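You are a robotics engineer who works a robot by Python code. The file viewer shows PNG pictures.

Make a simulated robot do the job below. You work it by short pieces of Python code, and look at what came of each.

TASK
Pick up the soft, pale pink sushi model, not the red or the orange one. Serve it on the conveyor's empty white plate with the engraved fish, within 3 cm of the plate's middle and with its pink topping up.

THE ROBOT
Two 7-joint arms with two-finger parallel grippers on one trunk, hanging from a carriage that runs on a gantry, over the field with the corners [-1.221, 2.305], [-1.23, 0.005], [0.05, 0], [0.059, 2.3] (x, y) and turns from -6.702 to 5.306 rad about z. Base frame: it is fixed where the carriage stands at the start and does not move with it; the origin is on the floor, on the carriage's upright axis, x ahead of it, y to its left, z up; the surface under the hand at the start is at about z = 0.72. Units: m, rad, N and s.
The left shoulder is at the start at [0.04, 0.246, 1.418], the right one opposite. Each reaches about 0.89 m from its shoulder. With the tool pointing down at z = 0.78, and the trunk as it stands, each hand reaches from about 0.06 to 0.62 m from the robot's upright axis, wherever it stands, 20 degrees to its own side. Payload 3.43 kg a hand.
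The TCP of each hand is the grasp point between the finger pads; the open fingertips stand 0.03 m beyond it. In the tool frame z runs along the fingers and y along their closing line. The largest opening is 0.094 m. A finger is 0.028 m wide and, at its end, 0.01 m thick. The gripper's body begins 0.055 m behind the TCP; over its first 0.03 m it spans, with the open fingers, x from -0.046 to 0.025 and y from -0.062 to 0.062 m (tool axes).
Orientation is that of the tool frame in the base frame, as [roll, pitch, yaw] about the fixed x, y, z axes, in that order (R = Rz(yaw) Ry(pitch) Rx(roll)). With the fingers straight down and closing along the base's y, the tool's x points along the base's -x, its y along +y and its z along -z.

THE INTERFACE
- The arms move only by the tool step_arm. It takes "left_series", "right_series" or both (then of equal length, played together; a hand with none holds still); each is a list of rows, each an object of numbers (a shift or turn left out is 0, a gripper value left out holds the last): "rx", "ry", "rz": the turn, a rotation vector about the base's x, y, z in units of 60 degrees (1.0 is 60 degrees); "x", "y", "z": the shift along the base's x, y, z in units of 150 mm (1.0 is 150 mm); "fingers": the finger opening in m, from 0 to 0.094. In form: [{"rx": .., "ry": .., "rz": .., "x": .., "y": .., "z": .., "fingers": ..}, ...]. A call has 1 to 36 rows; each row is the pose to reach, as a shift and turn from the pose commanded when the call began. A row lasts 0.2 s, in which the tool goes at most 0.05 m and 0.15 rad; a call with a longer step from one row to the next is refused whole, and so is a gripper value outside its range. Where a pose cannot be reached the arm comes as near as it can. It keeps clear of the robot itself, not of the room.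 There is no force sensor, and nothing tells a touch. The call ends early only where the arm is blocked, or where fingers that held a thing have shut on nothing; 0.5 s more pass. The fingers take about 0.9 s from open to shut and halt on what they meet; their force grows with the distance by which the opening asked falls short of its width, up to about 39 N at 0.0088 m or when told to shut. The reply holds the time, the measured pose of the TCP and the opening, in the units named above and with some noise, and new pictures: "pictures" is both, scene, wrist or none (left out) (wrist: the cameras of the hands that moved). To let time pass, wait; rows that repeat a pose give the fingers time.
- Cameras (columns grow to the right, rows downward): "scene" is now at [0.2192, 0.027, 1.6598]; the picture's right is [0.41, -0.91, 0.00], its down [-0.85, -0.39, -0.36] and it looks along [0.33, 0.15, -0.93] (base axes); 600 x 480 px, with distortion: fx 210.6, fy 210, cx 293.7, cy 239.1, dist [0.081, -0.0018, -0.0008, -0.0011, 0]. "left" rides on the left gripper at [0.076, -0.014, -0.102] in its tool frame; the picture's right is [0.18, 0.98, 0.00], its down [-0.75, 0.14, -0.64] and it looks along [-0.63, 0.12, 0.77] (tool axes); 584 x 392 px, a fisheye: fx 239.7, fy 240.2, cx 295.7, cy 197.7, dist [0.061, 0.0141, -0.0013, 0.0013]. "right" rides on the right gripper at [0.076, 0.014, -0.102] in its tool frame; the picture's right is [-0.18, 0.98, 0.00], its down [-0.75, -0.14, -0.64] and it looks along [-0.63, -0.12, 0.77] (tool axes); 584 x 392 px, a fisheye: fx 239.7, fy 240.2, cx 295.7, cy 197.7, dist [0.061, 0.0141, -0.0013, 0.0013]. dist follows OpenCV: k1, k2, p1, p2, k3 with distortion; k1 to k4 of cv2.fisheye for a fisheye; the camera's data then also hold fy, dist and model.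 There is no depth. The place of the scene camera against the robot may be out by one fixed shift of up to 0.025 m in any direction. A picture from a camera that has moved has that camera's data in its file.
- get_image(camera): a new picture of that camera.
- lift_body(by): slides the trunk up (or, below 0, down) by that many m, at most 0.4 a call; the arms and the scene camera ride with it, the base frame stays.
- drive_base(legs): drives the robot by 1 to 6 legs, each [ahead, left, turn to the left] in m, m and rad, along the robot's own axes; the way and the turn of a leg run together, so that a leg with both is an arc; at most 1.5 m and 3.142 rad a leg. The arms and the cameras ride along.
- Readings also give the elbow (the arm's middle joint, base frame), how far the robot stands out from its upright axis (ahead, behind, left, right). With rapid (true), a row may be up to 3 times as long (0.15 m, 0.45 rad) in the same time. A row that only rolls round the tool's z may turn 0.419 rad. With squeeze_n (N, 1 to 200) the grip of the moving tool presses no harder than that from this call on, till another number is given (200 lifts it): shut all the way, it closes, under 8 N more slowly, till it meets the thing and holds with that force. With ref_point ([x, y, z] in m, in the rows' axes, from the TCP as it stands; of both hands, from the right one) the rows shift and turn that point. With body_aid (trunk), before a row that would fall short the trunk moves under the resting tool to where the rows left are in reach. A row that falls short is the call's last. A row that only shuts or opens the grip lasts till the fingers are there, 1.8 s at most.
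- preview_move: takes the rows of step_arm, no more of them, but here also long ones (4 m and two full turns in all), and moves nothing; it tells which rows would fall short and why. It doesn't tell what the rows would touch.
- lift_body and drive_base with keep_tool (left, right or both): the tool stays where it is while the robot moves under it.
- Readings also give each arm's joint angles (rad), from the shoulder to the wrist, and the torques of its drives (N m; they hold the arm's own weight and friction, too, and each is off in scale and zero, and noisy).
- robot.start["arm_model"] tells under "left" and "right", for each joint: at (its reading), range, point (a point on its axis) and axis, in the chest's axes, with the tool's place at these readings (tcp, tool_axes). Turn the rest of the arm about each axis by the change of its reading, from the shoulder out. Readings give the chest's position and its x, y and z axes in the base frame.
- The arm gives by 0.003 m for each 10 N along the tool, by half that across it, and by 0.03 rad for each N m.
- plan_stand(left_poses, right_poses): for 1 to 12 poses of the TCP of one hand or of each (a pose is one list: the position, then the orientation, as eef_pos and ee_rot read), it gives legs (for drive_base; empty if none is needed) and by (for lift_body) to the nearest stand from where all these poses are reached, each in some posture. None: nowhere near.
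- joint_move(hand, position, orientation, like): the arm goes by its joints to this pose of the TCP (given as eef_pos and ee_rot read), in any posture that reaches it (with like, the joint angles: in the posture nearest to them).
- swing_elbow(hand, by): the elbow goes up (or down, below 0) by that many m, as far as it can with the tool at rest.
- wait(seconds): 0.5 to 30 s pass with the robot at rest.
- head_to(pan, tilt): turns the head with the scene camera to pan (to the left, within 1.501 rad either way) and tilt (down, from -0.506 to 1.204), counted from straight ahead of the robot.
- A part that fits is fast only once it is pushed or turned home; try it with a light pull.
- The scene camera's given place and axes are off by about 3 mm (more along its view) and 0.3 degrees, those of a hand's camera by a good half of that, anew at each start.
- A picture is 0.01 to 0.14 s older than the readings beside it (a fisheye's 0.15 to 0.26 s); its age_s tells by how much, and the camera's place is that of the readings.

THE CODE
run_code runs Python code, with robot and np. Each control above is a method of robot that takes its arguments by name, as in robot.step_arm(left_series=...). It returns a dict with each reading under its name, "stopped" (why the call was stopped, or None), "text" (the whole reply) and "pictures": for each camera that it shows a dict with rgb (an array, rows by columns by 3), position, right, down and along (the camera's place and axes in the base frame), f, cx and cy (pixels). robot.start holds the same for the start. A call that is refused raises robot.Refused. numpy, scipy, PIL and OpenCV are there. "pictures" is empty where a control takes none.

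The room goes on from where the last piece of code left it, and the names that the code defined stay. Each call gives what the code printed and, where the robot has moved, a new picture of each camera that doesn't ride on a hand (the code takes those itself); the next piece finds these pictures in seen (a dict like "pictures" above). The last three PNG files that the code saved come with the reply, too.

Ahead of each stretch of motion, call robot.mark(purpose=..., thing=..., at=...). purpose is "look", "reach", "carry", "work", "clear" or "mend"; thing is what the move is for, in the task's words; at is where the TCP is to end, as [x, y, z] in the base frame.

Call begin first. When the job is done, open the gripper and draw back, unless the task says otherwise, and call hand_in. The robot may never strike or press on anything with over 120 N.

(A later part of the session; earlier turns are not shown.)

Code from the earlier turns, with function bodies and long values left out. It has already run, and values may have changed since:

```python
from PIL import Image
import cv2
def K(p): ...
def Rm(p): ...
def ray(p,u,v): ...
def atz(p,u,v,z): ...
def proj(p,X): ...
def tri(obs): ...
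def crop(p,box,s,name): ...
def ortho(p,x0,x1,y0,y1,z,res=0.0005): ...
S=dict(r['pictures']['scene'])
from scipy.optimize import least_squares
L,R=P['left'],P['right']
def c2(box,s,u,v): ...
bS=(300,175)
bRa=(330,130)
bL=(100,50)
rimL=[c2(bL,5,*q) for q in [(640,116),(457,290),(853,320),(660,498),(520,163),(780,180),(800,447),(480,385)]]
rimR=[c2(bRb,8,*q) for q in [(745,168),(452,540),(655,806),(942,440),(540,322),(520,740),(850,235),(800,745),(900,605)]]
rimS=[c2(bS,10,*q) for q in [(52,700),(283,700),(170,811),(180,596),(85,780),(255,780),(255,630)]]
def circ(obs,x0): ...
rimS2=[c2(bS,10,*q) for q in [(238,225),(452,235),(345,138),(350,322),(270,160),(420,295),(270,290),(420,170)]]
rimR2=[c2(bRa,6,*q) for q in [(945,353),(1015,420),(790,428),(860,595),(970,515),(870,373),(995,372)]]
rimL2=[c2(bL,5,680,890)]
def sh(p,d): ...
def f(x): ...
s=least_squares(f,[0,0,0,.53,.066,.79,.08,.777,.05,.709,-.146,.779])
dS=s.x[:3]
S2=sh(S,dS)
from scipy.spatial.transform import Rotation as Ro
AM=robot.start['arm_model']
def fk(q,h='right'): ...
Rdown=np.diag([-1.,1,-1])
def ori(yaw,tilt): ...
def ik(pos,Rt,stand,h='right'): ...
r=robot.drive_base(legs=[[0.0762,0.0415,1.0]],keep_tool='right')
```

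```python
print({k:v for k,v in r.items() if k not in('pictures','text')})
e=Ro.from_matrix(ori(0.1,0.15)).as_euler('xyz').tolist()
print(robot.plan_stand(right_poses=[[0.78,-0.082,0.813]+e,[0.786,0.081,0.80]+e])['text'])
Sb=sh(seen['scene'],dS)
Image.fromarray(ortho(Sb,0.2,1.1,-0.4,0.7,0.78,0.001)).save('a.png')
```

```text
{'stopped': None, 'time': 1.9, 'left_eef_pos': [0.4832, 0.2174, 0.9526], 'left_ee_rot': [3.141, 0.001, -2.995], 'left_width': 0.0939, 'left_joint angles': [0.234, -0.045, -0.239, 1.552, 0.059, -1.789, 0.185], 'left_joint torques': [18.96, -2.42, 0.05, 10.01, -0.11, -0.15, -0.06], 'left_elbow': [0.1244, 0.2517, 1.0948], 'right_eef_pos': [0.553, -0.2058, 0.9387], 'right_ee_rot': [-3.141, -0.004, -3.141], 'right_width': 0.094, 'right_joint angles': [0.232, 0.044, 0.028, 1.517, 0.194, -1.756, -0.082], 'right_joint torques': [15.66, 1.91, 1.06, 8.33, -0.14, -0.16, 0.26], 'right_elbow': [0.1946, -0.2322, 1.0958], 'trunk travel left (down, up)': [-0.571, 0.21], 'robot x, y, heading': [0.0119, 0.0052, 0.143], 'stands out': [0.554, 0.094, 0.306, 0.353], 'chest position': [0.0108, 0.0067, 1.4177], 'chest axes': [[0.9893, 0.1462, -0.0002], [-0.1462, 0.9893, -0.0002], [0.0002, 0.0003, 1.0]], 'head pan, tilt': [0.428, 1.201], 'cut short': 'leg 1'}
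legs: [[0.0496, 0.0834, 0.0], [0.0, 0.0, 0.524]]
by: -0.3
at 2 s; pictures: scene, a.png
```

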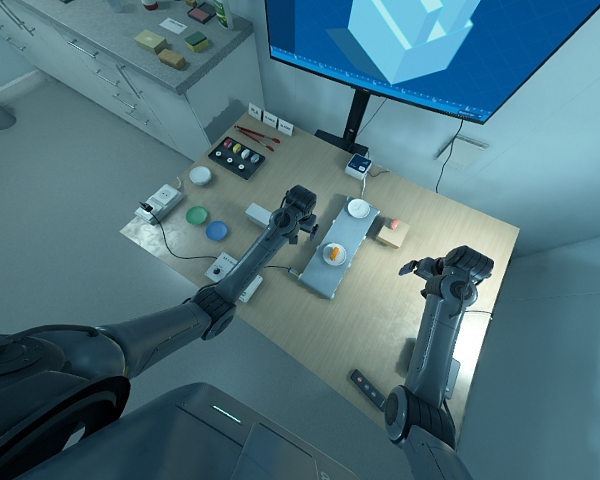

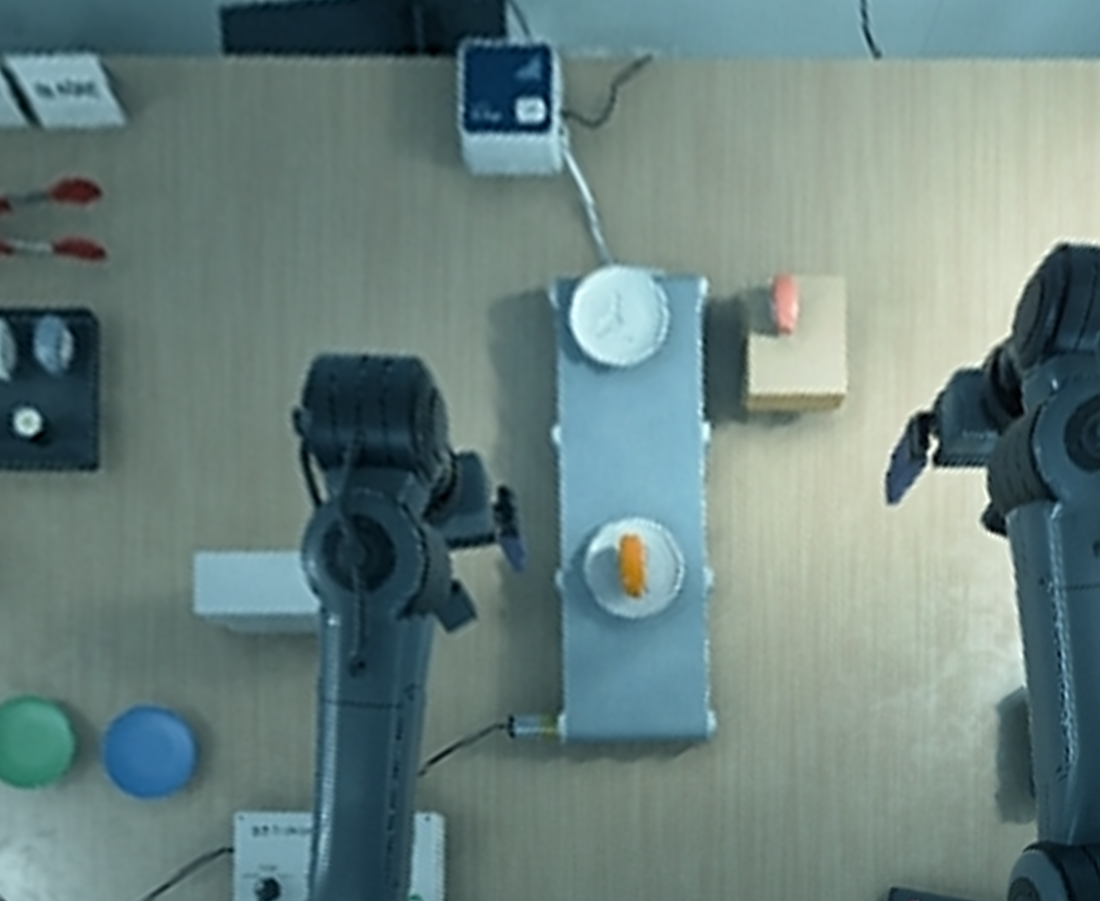

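```python
robot.mark(purpose="reach",thing="pale pink sushi model",at=[0.78,-0.082,0.815])
r=robot.drive_base(legs=[[0.0428,0.0645,0.0],[0,0,0.84]],keep_tool='right')
print(r['text'])
```

```text
time: 3.1
left_eef_pos: [0.4916, 0.2395, 0.9539]
left_ee_rot: [3.141, 0.001, -2.995]
left_width: 0.0939
left_joint angles: [0.234, -0.045, -0.239, 1.552, 0.059, -1.789, 0.185]
left_joint torques: [18.27, -2.82, 0.03, 10.15, -0.16, -0.09, -0.05]
left_elbow: [0.1333, 0.2744, 1.0933]
right_eef_pos: [0.5525, -0.2063, 0.9391]
right_ee_rot: [-3.141, -0.004, -3.141]
right_width: 0.094
right_joint angles: [0.195, 0.052, 0.075, 1.56, 0.183, -1.766, -0.119]
right_joint torques: [14.67, 2.08, 1.11, 8.27, -0.18, -0.21, 0.34]
right_elbow: [0.1905, -0.2159, 1.0914]
trunk travel left (down, up): [-0.571, 0.21]
robot x, y, heading: [0.0191, 0.0273, 0.145]
stands out: [0.543, 0.094, 0.306, 0.373]
chest position: [0.0203, 0.0276, 1.4172]
chest axes: [[0.9893, 0.146, -0.0002], [-0.146, 0.9893, -0.0002], [0.0001, 0.0002, 1.0]]
head pan, tilt: [0.428, 1.201]
cut short: leg 1
at 3 s; pictures: scene
```

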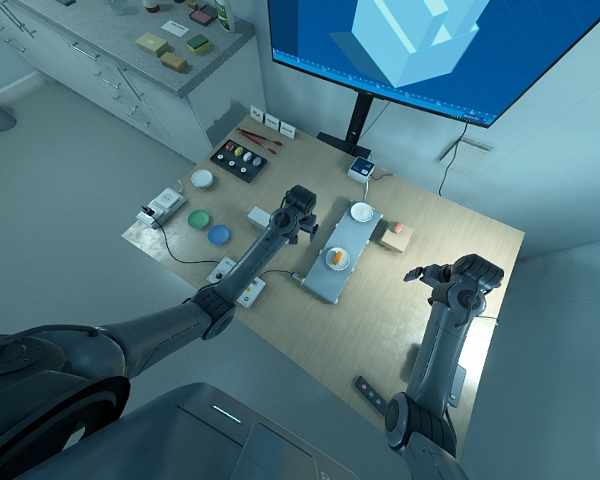

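```python
def row(dp=(0,0,0),rv=(0,0,0),g=None):
    d=dict(x=dp[0]/0.15,y=dp[1]/0.15,z=dp[2]/0.15,rx=rv[0]/(np.pi/3),ry=rv[1]/(np.pi/3),rz=rv[2]/(np.pi/3))
    if g is not None: d['fingers']=g
    return {k:float(v) for k,v in d.items()}
print(robot.preview_move(right_series=[row((-0.025*t,-0.05*t,0)) for t in np.linspace(0.1,1,10)])['text'])
c=np.array(r['chest position']);p=np.array(r['right_eef_pos'])
rows=[row(Ro.from_euler('z',-a).apply(p-c)+c-p,(0,0,-a)) for a in np.linspace(0.05,0.85,17)]
print(robot.preview_move(right_series=rows)['text'])
print(robot.preview_move(right_series=[row((0.14*t,0.11*t,0),(0,-0.15*t,0)) for t in np.linspace(0.1,1,10)])['text'])
```

```text
every row is in reach
right hand would fall short: row 6, 7, 8, 9, 10, 11, 12, 13, 14, 15, 16, 17 (row 6: the arm would meet the robot's body; short by 0.006 m and 0.017 rad; another posture of the arm reaches the last pose; with body_aid the robot looks for a place from which the rows are in reach)
every row is in reach
at 3 s; pictures: scene
```

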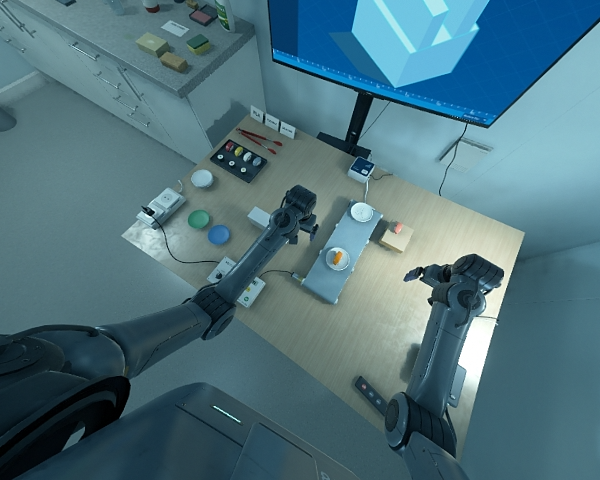

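```python
def cur(r,h='right'): return np.array(r[h+'_eef_pos']),Ro.from_euler('xyz',r[h+'_ee_rot']).as_matrix()
def standof(r):
    c=r['chest position'];a=r['chest axes'][0];return np.array([c[0],c[1],np.arctan2(a[1],a[0]),c[2]-1.4183])
def equiv(pos,Rt,st,st0):
    Rr=Ro.from_euler('z',st0[2]-st[2]).as_matrix()
    return Rr@(np.array(pos)-[st[0],st[1],st[3]])+[st0[0],st0[1],st0[3]],Rr@Rt
def prev(seq,r):
    p0,R0=cur(r);st0=standof(r);rows=[]
    for pos,Rt,st in seq:
        p,Rr=equiv(pos,Rt,st,st0);rows.append(row(p-p0,Ro.from_matrix(Rr@R0.T).as_rotvec()))
    return robot.preview_move(right_series=rows)['text']
st0=standof(r)
for A,tilt in [([0.70,-0.09,0.94],0.2),([0.72,-0.09,0.94],0.2),([0.74,-0.09,0.95],0.25)]:
  for st1 in [[0.045,0.075,0.98,0],[0.045,0.03,0.95,0],[0.045,0.075,0.8,0],[0.0203,0.0276,1.0,0]]:
    st1=np.array(st1);O=ori(0.1,tilt)
    seq=[(A,O,st0)]+[(A,O,st0+(st1-st0)*t) for t in np.linspace(0.1,1,10)]+[(p,O,st1) for p in [[0.77,-0.082,0.87],[0.78,-0.082,0.812],[0.78,-0.082,0.86],[0.786,0.081,0.85],[0.786,0.081,0.797]]]
    print(A,tilt,st1,prev(seq,r))
```

```text
[0.7, -0.09, 0.94] 0.2 [0.045 0.075 0.98  0.   ] every row is in reach
[0.7, -0.09, 0.94] 0.2 [0.045 0.03  0.95  0.   ] every row is in reach
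[0.7, -0.09, 0.94] 0.2 [0.045 0.075 0.8   0.   ] every row is in reach
[0.7, -0.09, 0.94] 0.2 [0.0203 0.0276 1.     0.    ] every row is in reach
[0.72, -0.09, 0.94] 0.2 [0.045 0.075 0.98  0.   ] every row is in reach
[0.72, -0.09, 0.94] 0.2 [0.045 0.03  0.95  0.   ] every row is in reach
[0.72, -0.09, 0.94] 0.2 [0.045 0.075 0.8   0.   ] every row is in reach
[0.72, -0.09, 0.94] 0.2 [0.0203 0.0276 1.     0.    ] every row is in reach
[0.74, -0.09, 0.95] 0.25 [0.045 0.075 0.98  0.   ] every row is in reach
[0.74, -0.09, 0.95] 0.25 [0.045 0.03  0.95  0.   ] every row is in reach
[0.74, -0.09, 0.95] 0.25 [0.045 0.075 0.8   0.   ] every row is in reach
[0.74, -0.09, 0.95] 0.25 [0.0203 0.0276 1.     0.    ] every row is in reach
at 3 s; pictures: scene
```

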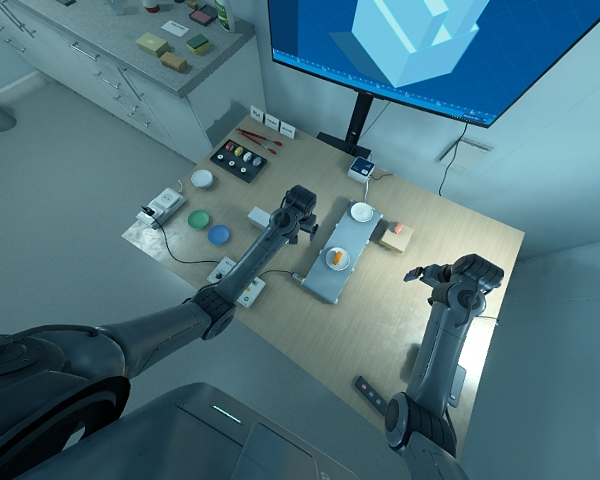

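```python
def move(r,wps,Rt=None,g=None,n=None,step=0.03,**kw):
    """smooth path through waypoints, turning and setting the fingers on the way"""
    from scipy.interpolate import PchipInterpolator
    p0,R0=cur(r);pts=np.vstack([p0]+[np.array(w,float) for w in wps])
    s=np.r_[0,np.cumsum(np.linalg.norm(np.diff(pts,axis=0),axis=1))]
    sp=PchipInterpolator(s/s[-1],pts)
    rv=np.zeros(3) if Rt is None else Ro.from_matrix(Rt@R0.T).as_rotvec()
    n=n or int(max(3,np.ceil(1.5*s[-1]/step),np.ceil(1.6*np.linalg.norm(rv)/0.12)))
    g0=min(r['right_width'],0.094);rows=[]
    for i in range(1,n+1):
        t=i/n;u=t*t*(3-2*t)
        rows.append(row(sp(u)-p0,rv*u,None if g is None else g0+(g-g0)*min(1,t*1.4)))
    return robot.step_arm(right_series=rows,**kw)
A=[0.725,-0.089,0.925]
robot.mark(purpose="reach",thing="pale pink sushi model",at=A)
r=move(r,[A],ori(0.08,0.2),g=0.066,step=0.04,pictures='both')
print(r['text'])
W1=robot.get_image(camera='right')['pictures']['right']
crop(W1,(0,0,584,392),2,'a.png')
```

```text
time: 5.3
left_eef_pos: [0.4917, 0.24, 0.9539]
left_ee_rot: [3.141, 0.001, -2.995]
left_width: 0.0939
left_joint angles: [0.234, -0.044, -0.239, 1.552, 0.059, -1.789, 0.185]
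left_joint torques: [18.6, -3.56, 0.51, 9.96, -0.18, -0.15, -0.1]
left_elbow: [0.1333, 0.2744, 1.0933]
right_eef_pos: [0.7252, -0.0874, 0.9265]
right_ee_rot: [-3.138, 0.202, -3.056]
right_width: 0.0662
right_joint angles: [0.726, -0.054, -0.035, 0.726, 0.143, -1.25, -0.017]
right_joint torques: [22.96, -0.18, 0.21, 8.89, -0.13, -0.06, 0.26]
right_elbow: [0.3374, -0.1542, 1.1874]
right joints allow a turn about the tool's z of: [4.014, -4.189]
trunk travel left (down, up): [-0.571, 0.21]
robot x, y, heading: [0.0192, 0.0274, 0.145]
stands out: [0.714, 0.094, 0.306, 0.307]
chest position: [0.0204, 0.0279, 1.4172]
chest axes: [[0.9893, 0.146, -0.0001], [-0.146, 0.9893, 0.0], [0.0001, 0.0, 1.0]]
head pan, tilt: [0.428, 1.201]
at 5 s; pictures: scene, a.png
```

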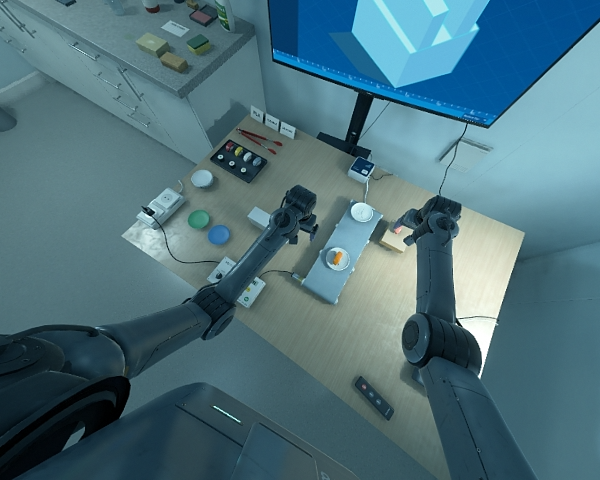

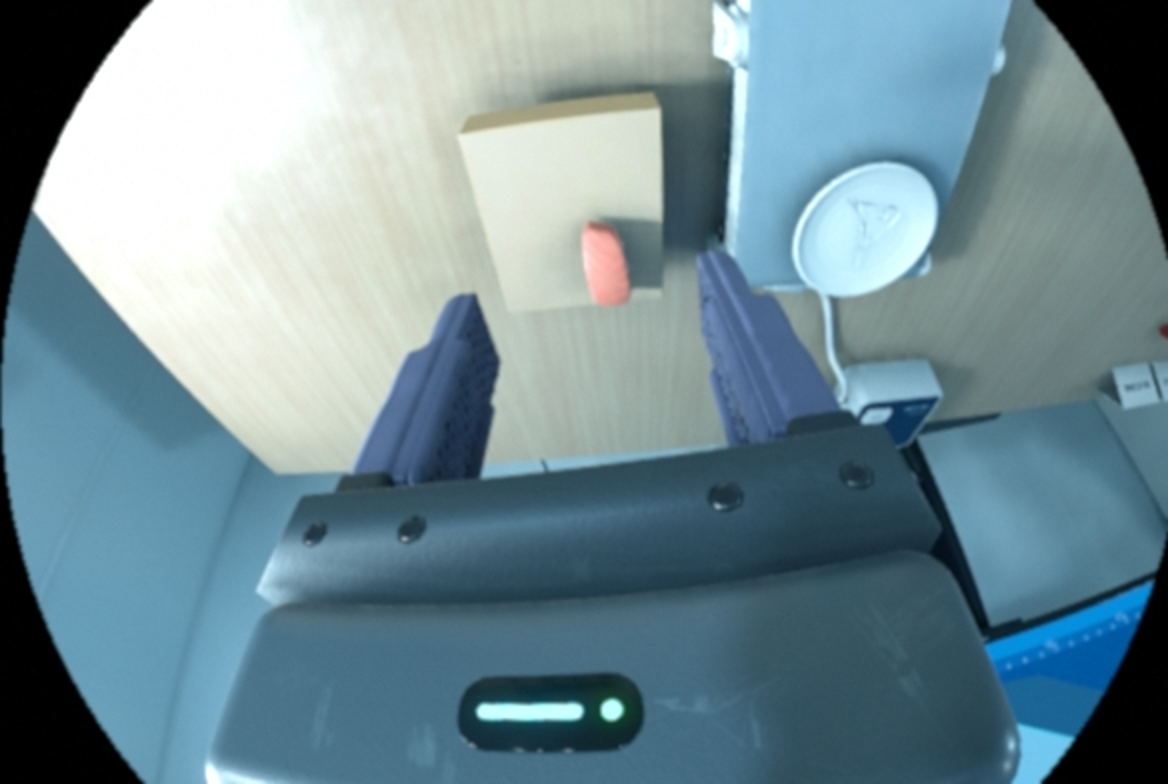

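```python
crop(W1,(220,35,350,165),8,'a.png')
crop(W1,(385,70,480,160),10,'b.png')
Image.fromarray(ortho(W1,0.68,0.86,-0.17,0.16,0.778,0.0003)).save('c.png')
st0=standof(r);A=cur(r)[0]
for th in [0.7,0.8,0.85,0.9,0.95,1.0]:
    st1=st0.copy();st1[2]=th;O=ori(0.08,0.2)
    seq=[(A,O,st0+(st1-st0)*t) for t in np.linspace(0.1,1,10)]+[(p,O,st1) for p in [[0.77,-0.082,0.87],[0.78,-0.082,0.812],[0.78,-0.082,0.86],[0.786,0.081,0.85],[0.786,0.081,0.797]]]
    print(th,prev(seq,r),ik([0.786,0.081,0.797],O,st1))
```

```text
0.7 right hand would fall short: row 15 (row 15: the arm is stretched; short by 0.037 m and 0.0 rad; the last pose is in reach with the trunk moved by -0.15 m; with body_aid the robot looks for a place from which the rows are in reach) (array([ 7.97758015e-01,  2.45017902e-01,  1.38408860e-01,  1.79132356e-01,
       -1.53879515e-05, -7.69730203e-01,  3.54290678e-01]), np.float64(0.01788069557391495))
0.8 right hand would fall short: row 15 (row 15: the arm is stretched; short by 0.005 m and 0.0 rad; the last pose is in reach with the trunk moved by -0.1 m; with body_aid the robot looks for a place from which the rows are in reach) (array([ 0.76006679,  0.32687919,  0.23872508,  0.18184969,  0.00143454,
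       -0.79567606,  0.32747389]), np.float64(0.003485120218864409))
0.85 every row is in reach (array([ 0.63614686,  0.32130856,  0.37134728,  0.38418925,  0.05609369,
       -0.89375172,  0.23930487]), np.float64(4.508907277976174e-05))
0.9 every row is in reach (array([ 0.53756338,  0.31855669,  0.46347892,  0.53379436,  0.07039741,
       -0.95633239,  0.20410298]), np.float64(2.1464111830687305e-05))
0.95 every row is in reach (array([ 0.46472596,  0.32055164,  0.54457333,  0.63209729,  0.07357472,
       -0.9947513 ,  0.18177044]), np.float64(1.4828573666687388e-05))
1.0 every row is in reach (array([ 0.40345954,  0.32263723,  0.62368615,  0.7076035 ,  0.07253277,
       -1.02265715,  0.16304239]), np.float64(1.1805972234989078e-05))
at 5 s; pictures: scene, a.png, b.png, c.png
```

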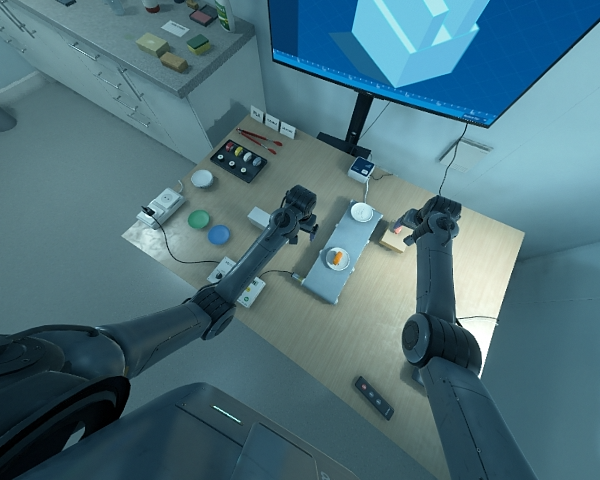

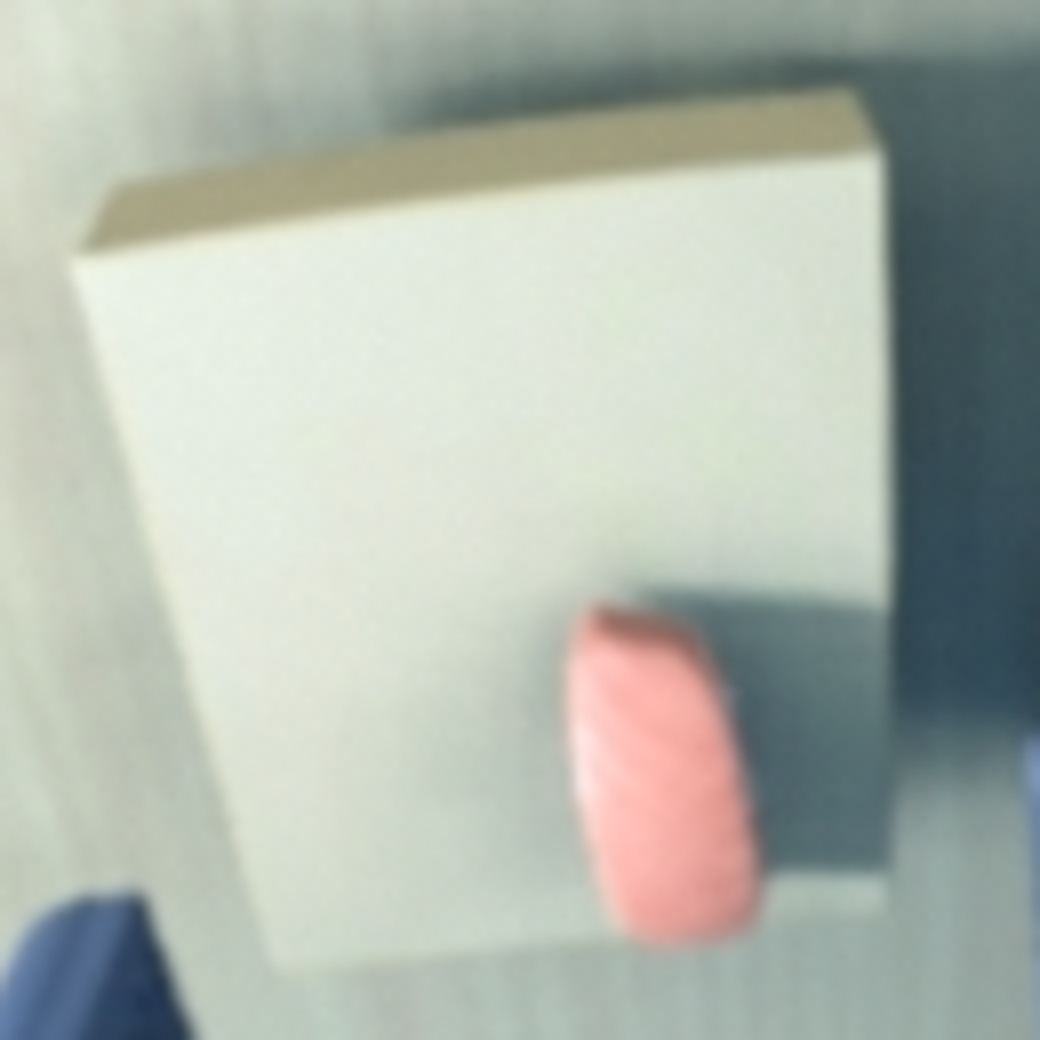

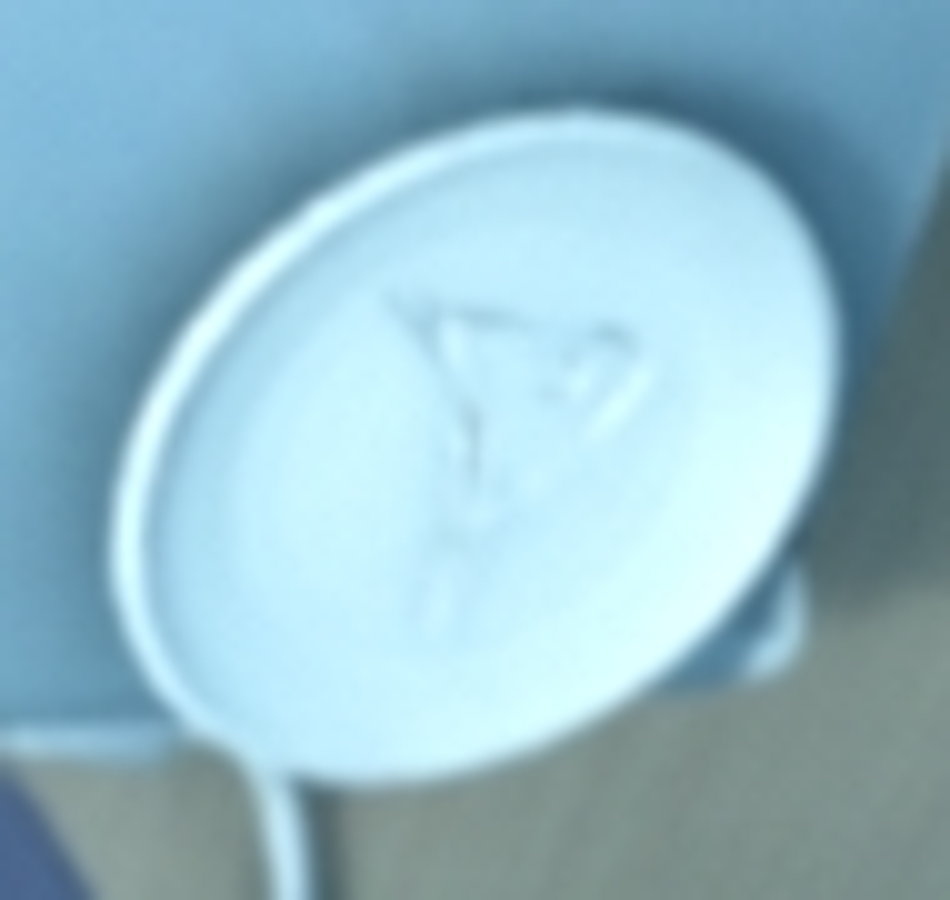

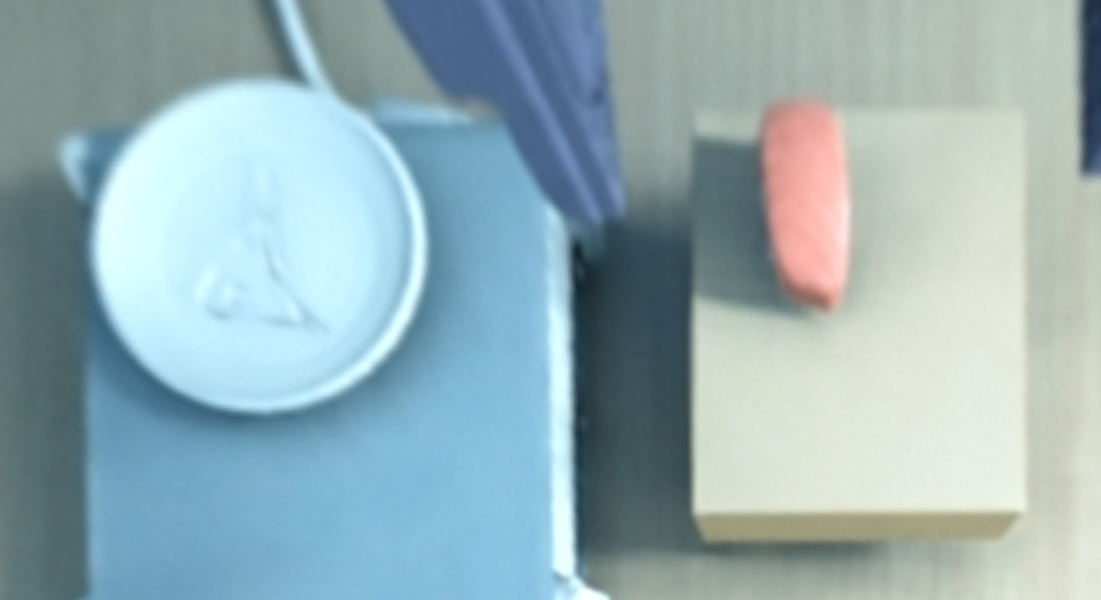

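```python
robot.mark(purpose="reach",thing="pale pink sushi model",at=[0.782,-0.083,0.813])
r=robot.drive_base(legs=[[0,0,0.81]],keep_tool='right')
print(r['text'])
W2=robot.get_image(camera='right')['pictures']['right']
crop(W2,(0,0,584,392),2,'a.png')
```

```text
time: 12.4
left_eef_pos: [0.1918, 0.5149, 0.9555]
left_ee_rot: [3.14, 0.0, -2.187]
left_width: 0.0939
left_joint angles: [0.234, -0.045, -0.239, 1.552, 0.059, -1.789, 0.185]
left_joint torques: [18.67, -2.77, 0.06, 10.0, -0.17, -0.14, -0.07]
left_elbow: [-0.078, 0.2799, 1.0953]
right_eef_pos: [0.7253, -0.0883, 0.9264]
right_ee_rot: [-3.14, 0.201, -3.063]
right_width: 0.0662
right_joint angles: [0.105, 0.11, 0.969, 1.576, 0.126, -1.524, -0.225]
right_joint torques: [8.65, 11.51, 0.68, 8.76, -0.18, -0.1, 0.3]
right_elbow: [0.3254, -0.0755, 1.0879]
trunk travel left (down, up): [-0.571, 0.21]
robot x, y, heading: [0.0162, 0.0262, 0.954]
stands out: [0.544, 0.094, 0.306, 0.685]
chest position: [0.0205, 0.0278, 1.4172]
chest axes: [[0.5771, 0.8166, 0.0], [-0.8166, 0.5771, -0.0001], [-0.0001, 0.0001, 1.0]]
head pan, tilt: [0.428, 1.201]
at 12 s; pictures: scene, a.png
```

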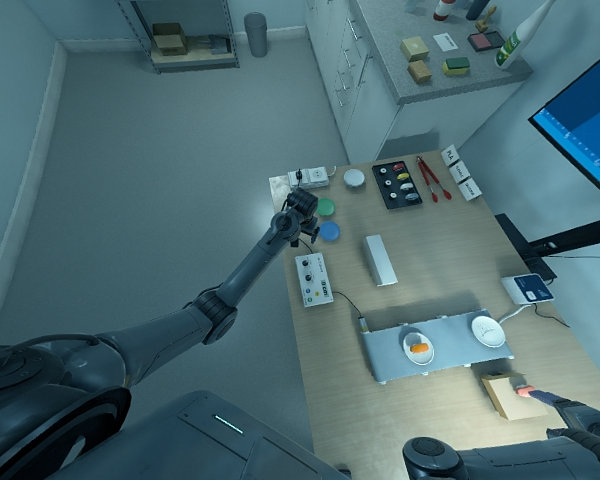

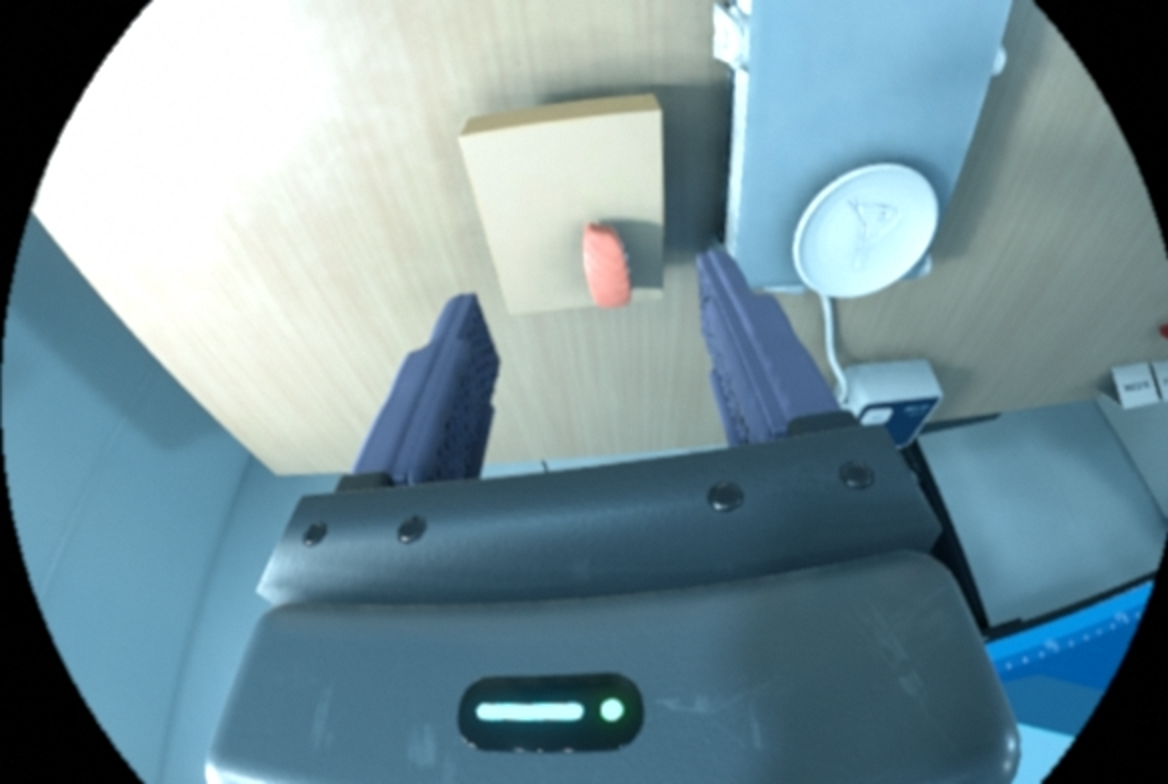

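```python
B=[0.7715,-0.0825,0.858]
robot.mark(purpose="reach",thing="pale pink sushi model",at=B)
r=move(r,[B],ori(0.08,0.2),g=0.056)
print(r['text'])
W3=robot.get_image(camera='right')['pictures']['right']
crop(W3,(0,0,584,392),2,'a.png')
crop(W3,(230,70,380,200),7,'b.png')
```

```text
time: 13.7
left_eef_pos: [0.1917, 0.515, 0.9555]
left_ee_rot: [3.14, 0.0, -2.187]
left_width: 0.0939
left_joint angles: [0.234, -0.044, -0.239, 1.552, 0.059, -1.789, 0.185]
left_joint torques: [18.8, -3.27, 0.46, 9.92, -0.18, -0.17, -0.1]
left_elbow: [-0.078, 0.2799, 1.0953]
right_eef_pos: [0.7711, -0.0827, 0.8599]
right_ee_rot: [-3.14, 0.2, -3.065]
right_width: 0.0571
right_joint angles: [0.211, 0.225, 0.969, 1.19, 0.106, -1.292, -0.216]
right_joint torques: [10.09, 12.86, -0.05, 9.12, -0.21, 0.11, 0.29]
right_elbow: [0.3754, -0.0701, 1.1023]
right joints allow a turn about the tool's z of: [5.585, -5.061]
trunk travel left (down, up): [-0.571, 0.21]
robot x, y, heading: [0.0162, 0.0262, 0.955]
stands out: [0.544, 0.094, 0.306, 0.718]
chest position: [0.0205, 0.0279, 1.4172]
chest axes: [[0.5771, 0.8167, 0.0001], [-0.8167, 0.5771, 0.0], [0.0, -0.0001, 1.0]]
head pan, tilt: [0.428, 1.201]
at 14 s; pictures: scene, a.png, b.png
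```

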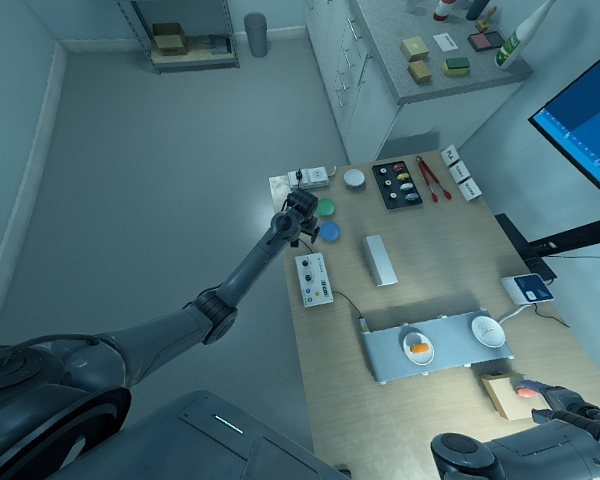

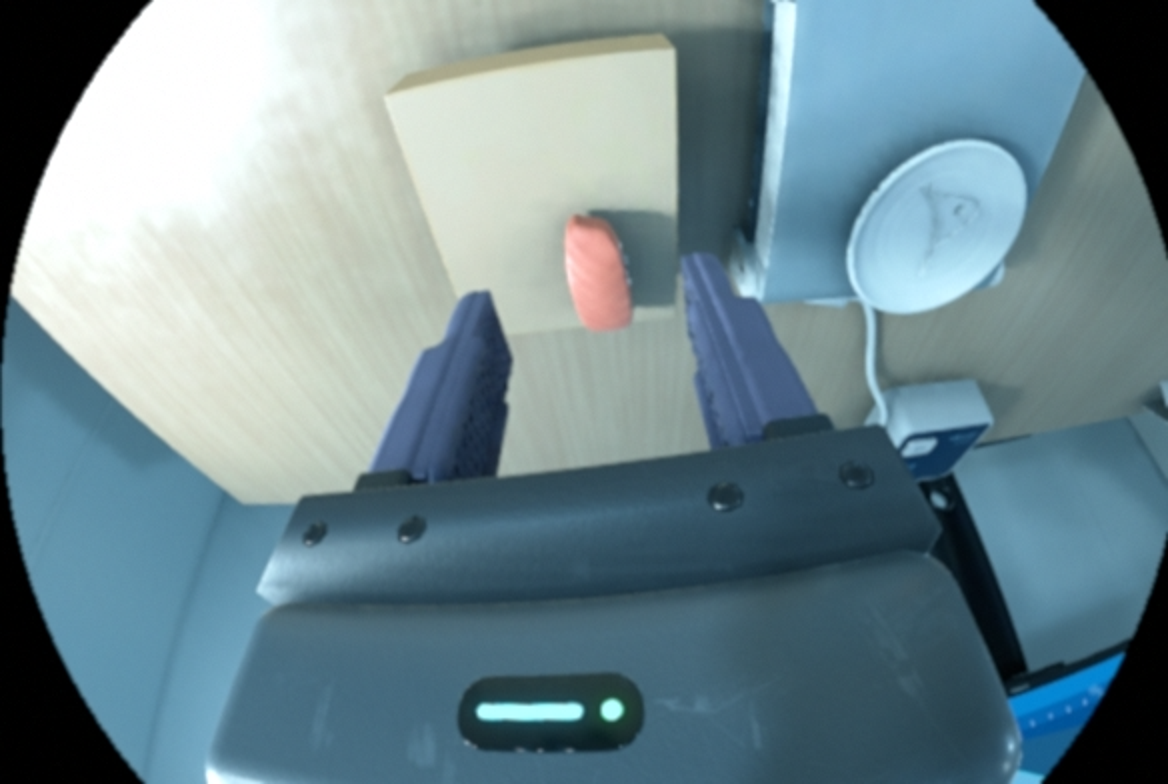

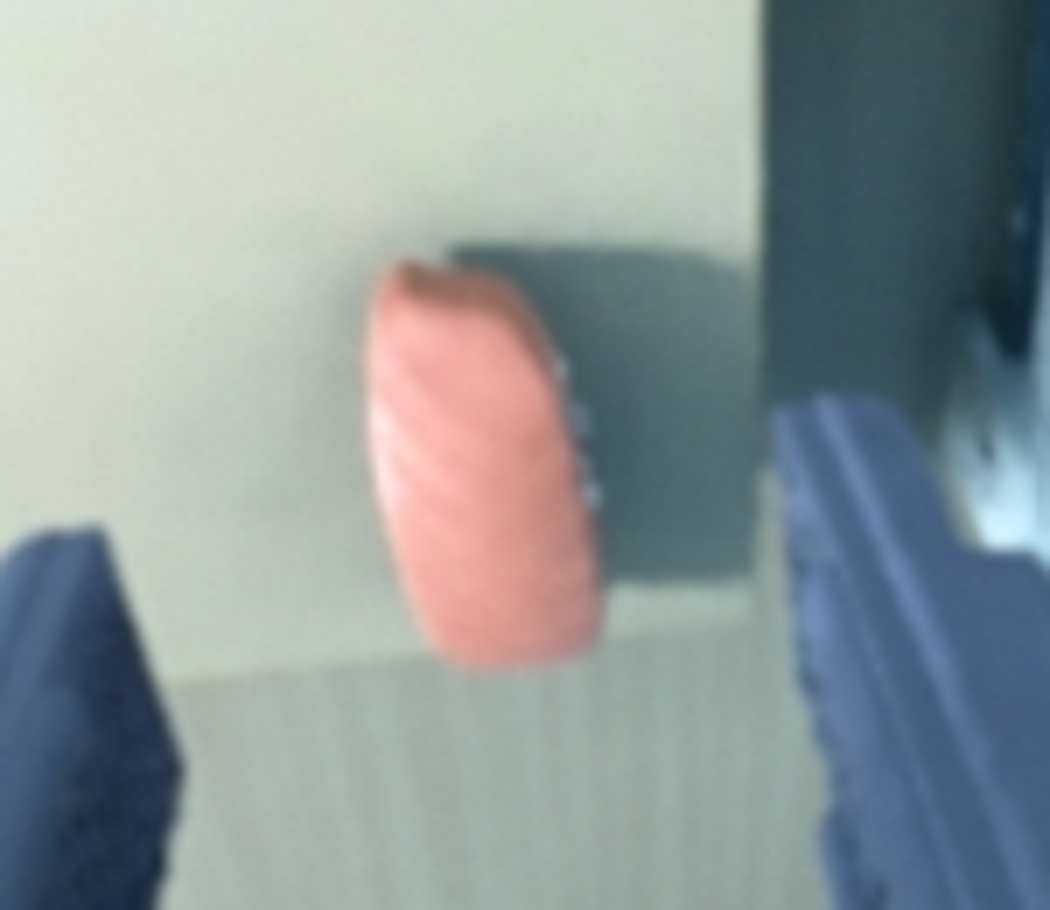

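```python
b1=(220,35);b3=(230,70)
for n,a,b in [('nr',(75,258),(386,96)),('nl',(884,152),(675,49)),('fl',(884,908),(673,318))]:
    print(n,tri([(W1,*c2(b1,8,*a)),(W3,*c2((0,0),2,*b))]))
print('nr4',tri([(W1,*c2(b1,8,75,258)),(W3,*c2((0,0),2,386,96)),(R,*c2(bRa,6,147,398))]))
for n,a,b in [('near tip',(600,602),(405,260)),('far',(690,946),(520,668))]:
    print(n,tri([(W1,*c2(b1,8,*a)),(W3,*c2(b3,7,*b))]))
# plane sweep for plate floor
def hp(im):
    g=im.astype(np.float32).mean(2);return cv2.GaussianBlur(g,(0,0),2)-cv2.GaussianBlur(g,(0,0),8)
for z in np.arange(0.758,0.782,0.002):
    a=hp(ortho(W2,0.745,0.825,0.04,0.125,z,0.0003))[50:-50,50:-50];b=hp(ortho(W3,0.745,0.825,0.04,0.125,z,0.0003))[50:-50,50:-50]
    a2=hp(ortho(W2,0.72,0.85,0.02,0.15,z,0.0003));b2=hp(ortho(W3,0.72,0.85,0.02,0.15,z,0.0003))
    print(round(z,3),round(np.corrcoef(a.ravel(),b.ravel())[0,1],3),round(np.corrcoef(a2.ravel(),b2.ravel())[0,1],3))
Image.fromarray(np.hstack([ortho(w,0.74,0.83,-0.12,-0.045,0.80,0.00015) for w in (W2,W3)])).save('a.png')
crop(W3,(410,55,530,170),8,'b.png')
p,Rr=cur(r)
print('tips',proj(W3,[p+Rr@[x,y,0.03] for x in(0.005,0.01) for y in(-0.0285,0.0285)]),c2(b3,7,103,527),c2(b3,7,775,408))
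```

```text
nr (array([ 0.7164777 , -0.15506682,  0.74892381]), [array([-0. ,  0.1]), array([ 0.1, -0.1])])
nl (array([ 0.71479132, -0.04294516,  0.75212609]), [array([0.9, 0.2]), array([-1.4, -0.3])])
fl (array([ 0.79838506, -0.05299986,  0.81089011]), [array([ 0.1, -0.1]), array([-0.2,  0.1])])
nr4 (array([ 0.70962911, -0.1461962 ,  0.77404628]), [array([2.1, 1.2]), array([-2.3, -1.4]), array([-0.4, -0.2])])
near tip (array([ 0.80764375, -0.0902247 ,  0.70825989]), [array([-0.1,  0.3]), array([ 0.1, -0.4])])
far (array([ 0.81654576, -0.0791187 ,  0.79480034]), [array([0.8, 0.2]), array([-1.1, -0.3])])
0.758 0.393 0.089
0.76 0.483 0.187
0.762 0.558 0.306
0.764 0.619 0.397
0.766 0.631 0.495
0.768 0.584 0.567
0.77 0.574 0.614
0.772 0.561 0.641
0.774 0.541 0.643
0.776 0.508 0.62
0.778 0.456 0.575
0.78 0.391 0.514
0.782 0.317 0.444
tips [[250.97237211 160.02120613]
 [339.16866957 145.41900773]
 [248.72982803 153.43640877]
 [338.45090904 138.27690409]] (244.28571428571428, 144.85714285714286) (340.2857142857143, 127.85714285714286)
at 14 s; pictures: a.png, b.png
```

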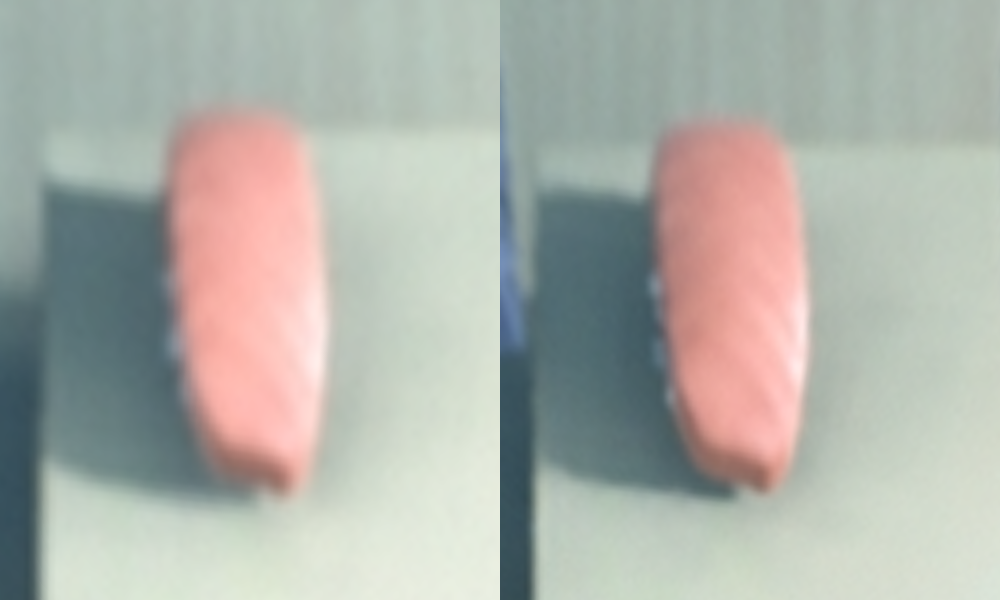

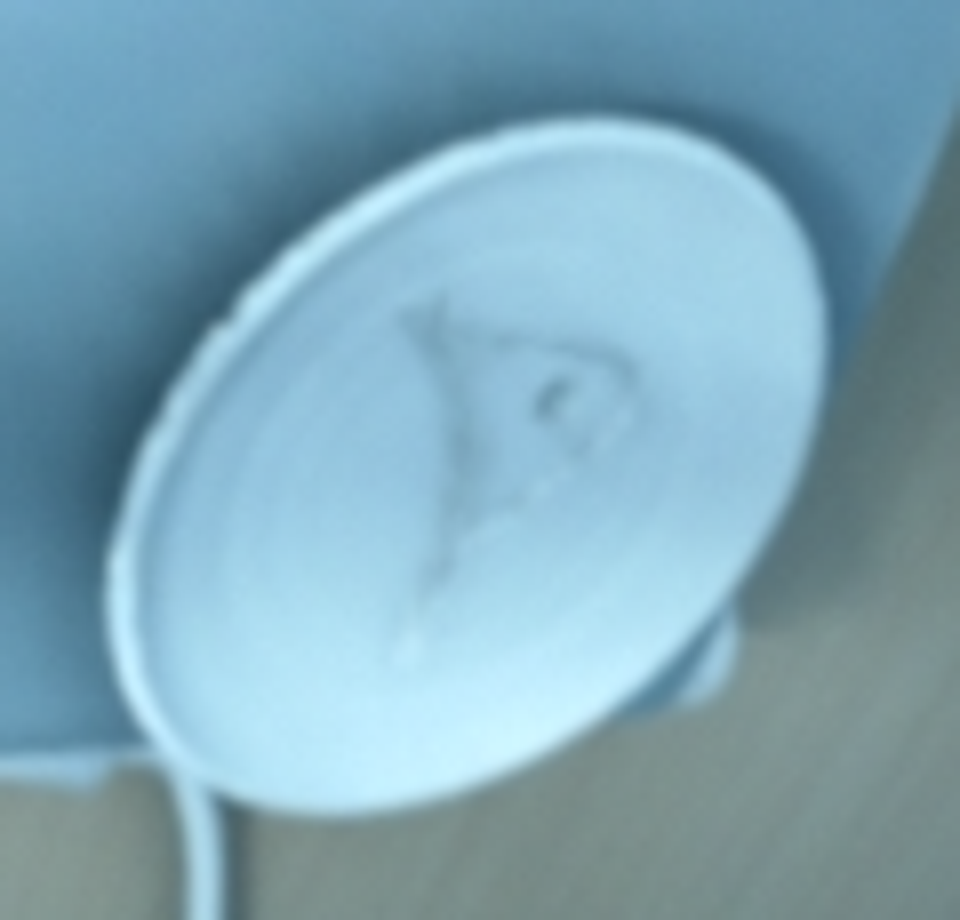

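```python
G=np.array([0.7815,-0.0808,0.815])
robot.mark(purpose="reach",thing="pale pink sushi model",at=G.tolist())
p0,R0=cur(r)
rows=[row((G-p0)*u) for u in (0.2,0.55,0.85,1.0)]+[row(G-p0,g=0.0)]
r=robot.step_arm(right_series=rows,squeeze_n=5)
print(r['text'])
W4=robot.get_image(camera='right')['pictures']['right']
crop(W4,(0,0,584,392),2,'a.png')
crop(W4,(220,60,370,210),7,'b.png')
rG=r
```

```text
time: 17.7
left_eef_pos: [0.1917, 0.515, 0.9555]
left_ee_rot: [3.14, 0.0, -2.187]
left_width: 0.0939
left_joint angles: [0.234, -0.045, -0.239, 1.552, 0.059, -1.789, 0.185]
left_joint torques: [18.42, -3.14, 0.37, 10.08, -0.15, -0.14, -0.1]
left_elbow: [-0.078, 0.2799, 1.0953]
right_eef_pos: [0.7824, -0.0833, 0.8125]
right_ee_rot: [-3.14, 0.2, -3.065]
right_width: 0.0216
right_joint angles: [0.264, 0.29, 0.976, 0.944, 0.086, -1.126, -0.211]
right_joint torques: [10.02, 13.94, 0.85, 8.33, -0.2, -0.01, 0.32]
right_elbow: [0.4032, -0.0712, 1.1151]
right joints allow a turn about the tool's z of: [5.236, -5.76]
trunk travel left (down, up): [-0.571, 0.21]
robot x, y, heading: [0.0162, 0.0262, 0.955]
stands out: [0.544, 0.094, 0.306, 0.727]
chest position: [0.0205, 0.0279, 1.4172]
chest axes: [[0.5771, 0.8167, 0.0], [-0.8167, 0.5771, 0.0], [0.0, 0.0, 1.0]]
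head pan, tilt: [0.428, 1.201]
at 18 s; pictures: scene, a.png, b.png
```

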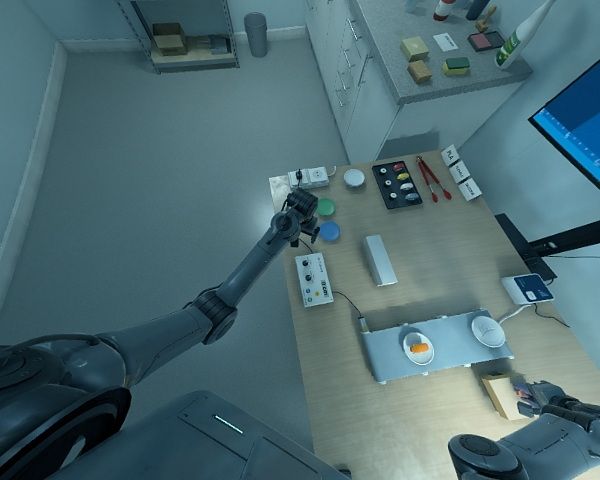

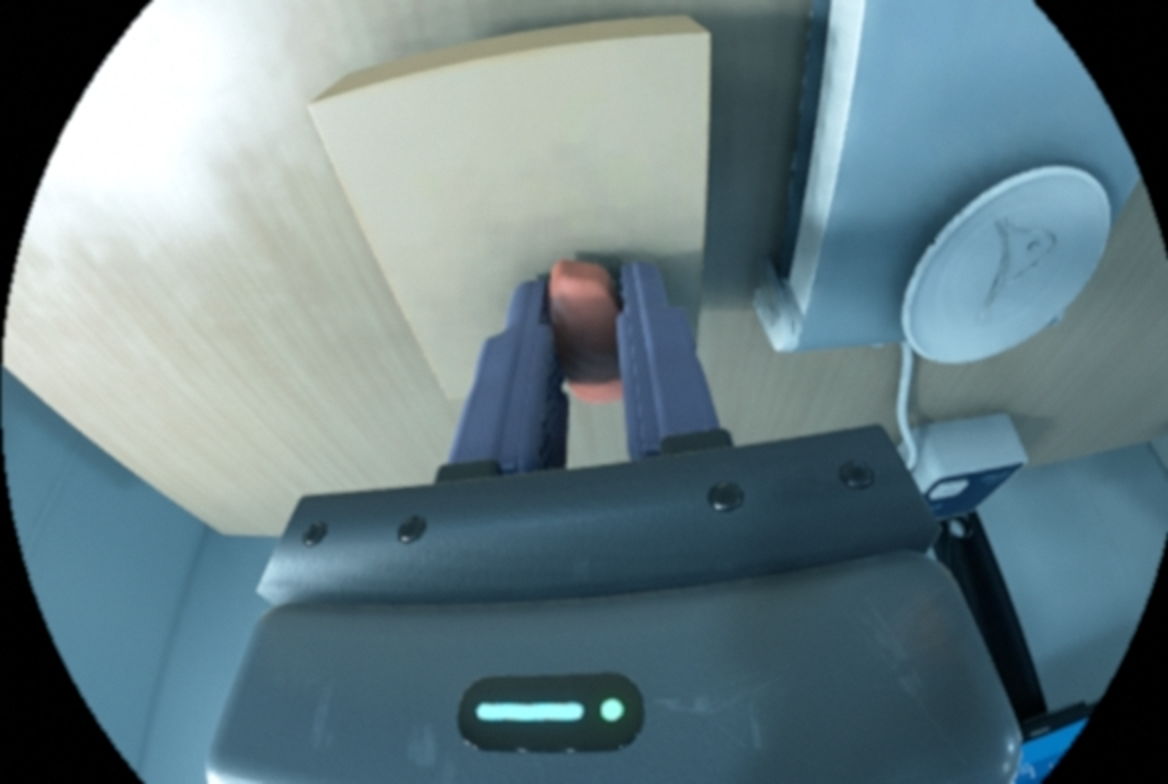

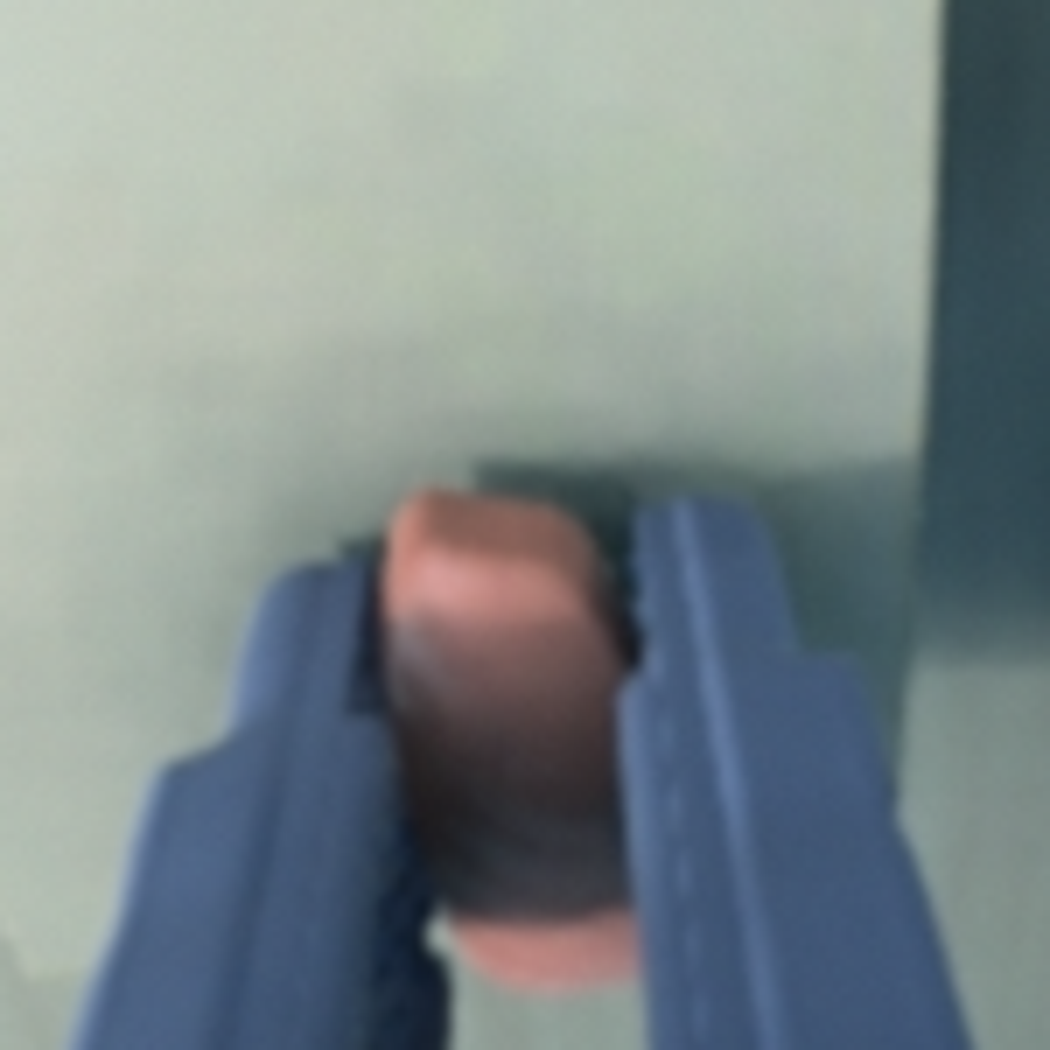

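```python
C=[0.7835,0.081,0.83]
robot.mark(purpose="carry",thing="pale pink sushi model",at=[0.7835,0.081,0.801])
r=move(r,[[0.782,-0.081,0.84],[0.782,-0.04,0.862],[0.783,0.04,0.86],C],n=14)
print(r['text'])
W5=robot.get_image(camera='right')['pictures']['right']
crop(W5,(0,0,584,392),2,'a.png')
crop(W5,(210,50,390,220),6,'b.png')
```

```text
time: 20.9
left_eef_pos: [0.1916, 0.5149, 0.9555]
left_ee_rot: [3.14, 0.0, -2.187]
left_width: 0.0939
left_joint angles: [0.234, -0.044, -0.239, 1.552, 0.059, -1.789, 0.185]
left_joint torques: [18.38, -3.57, 0.48, 10.06, -0.18, -0.15, -0.09]
left_elbow: [-0.078, 0.2799, 1.0953]
right_eef_pos: [0.7838, 0.0831, 0.8296]
right_ee_rot: [-3.14, 0.201, -3.065]
right_width: 0.0216
right_joint angles: [0.429, 0.239, 0.62, 0.846, 0.257, -1.121, -0.026]
right_joint torques: [16.08, 10.14, -0.3, 8.74, 0.05, -0.06, 0.29]
right_elbow: [0.4166, -0.0111, 1.1326]
right joints allow a turn about the tool's z of: [5.061, -5.934]
trunk travel left (down, up): [-0.571, 0.21]
robot x, y, heading: [0.0162, 0.0262, 0.955]
stands out: [0.544, 0.094, 0.306, 0.632]
chest position: [0.0204, 0.0279, 1.4172]
chest axes: [[0.5771, 0.8167, 0.0], [-0.8167, 0.5771, 0.0], [0.0, 0.0, 1.0]]
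head pan, tilt: [0.428, 1.201]
at 21 s; pictures: scene, a.png, b.png
```

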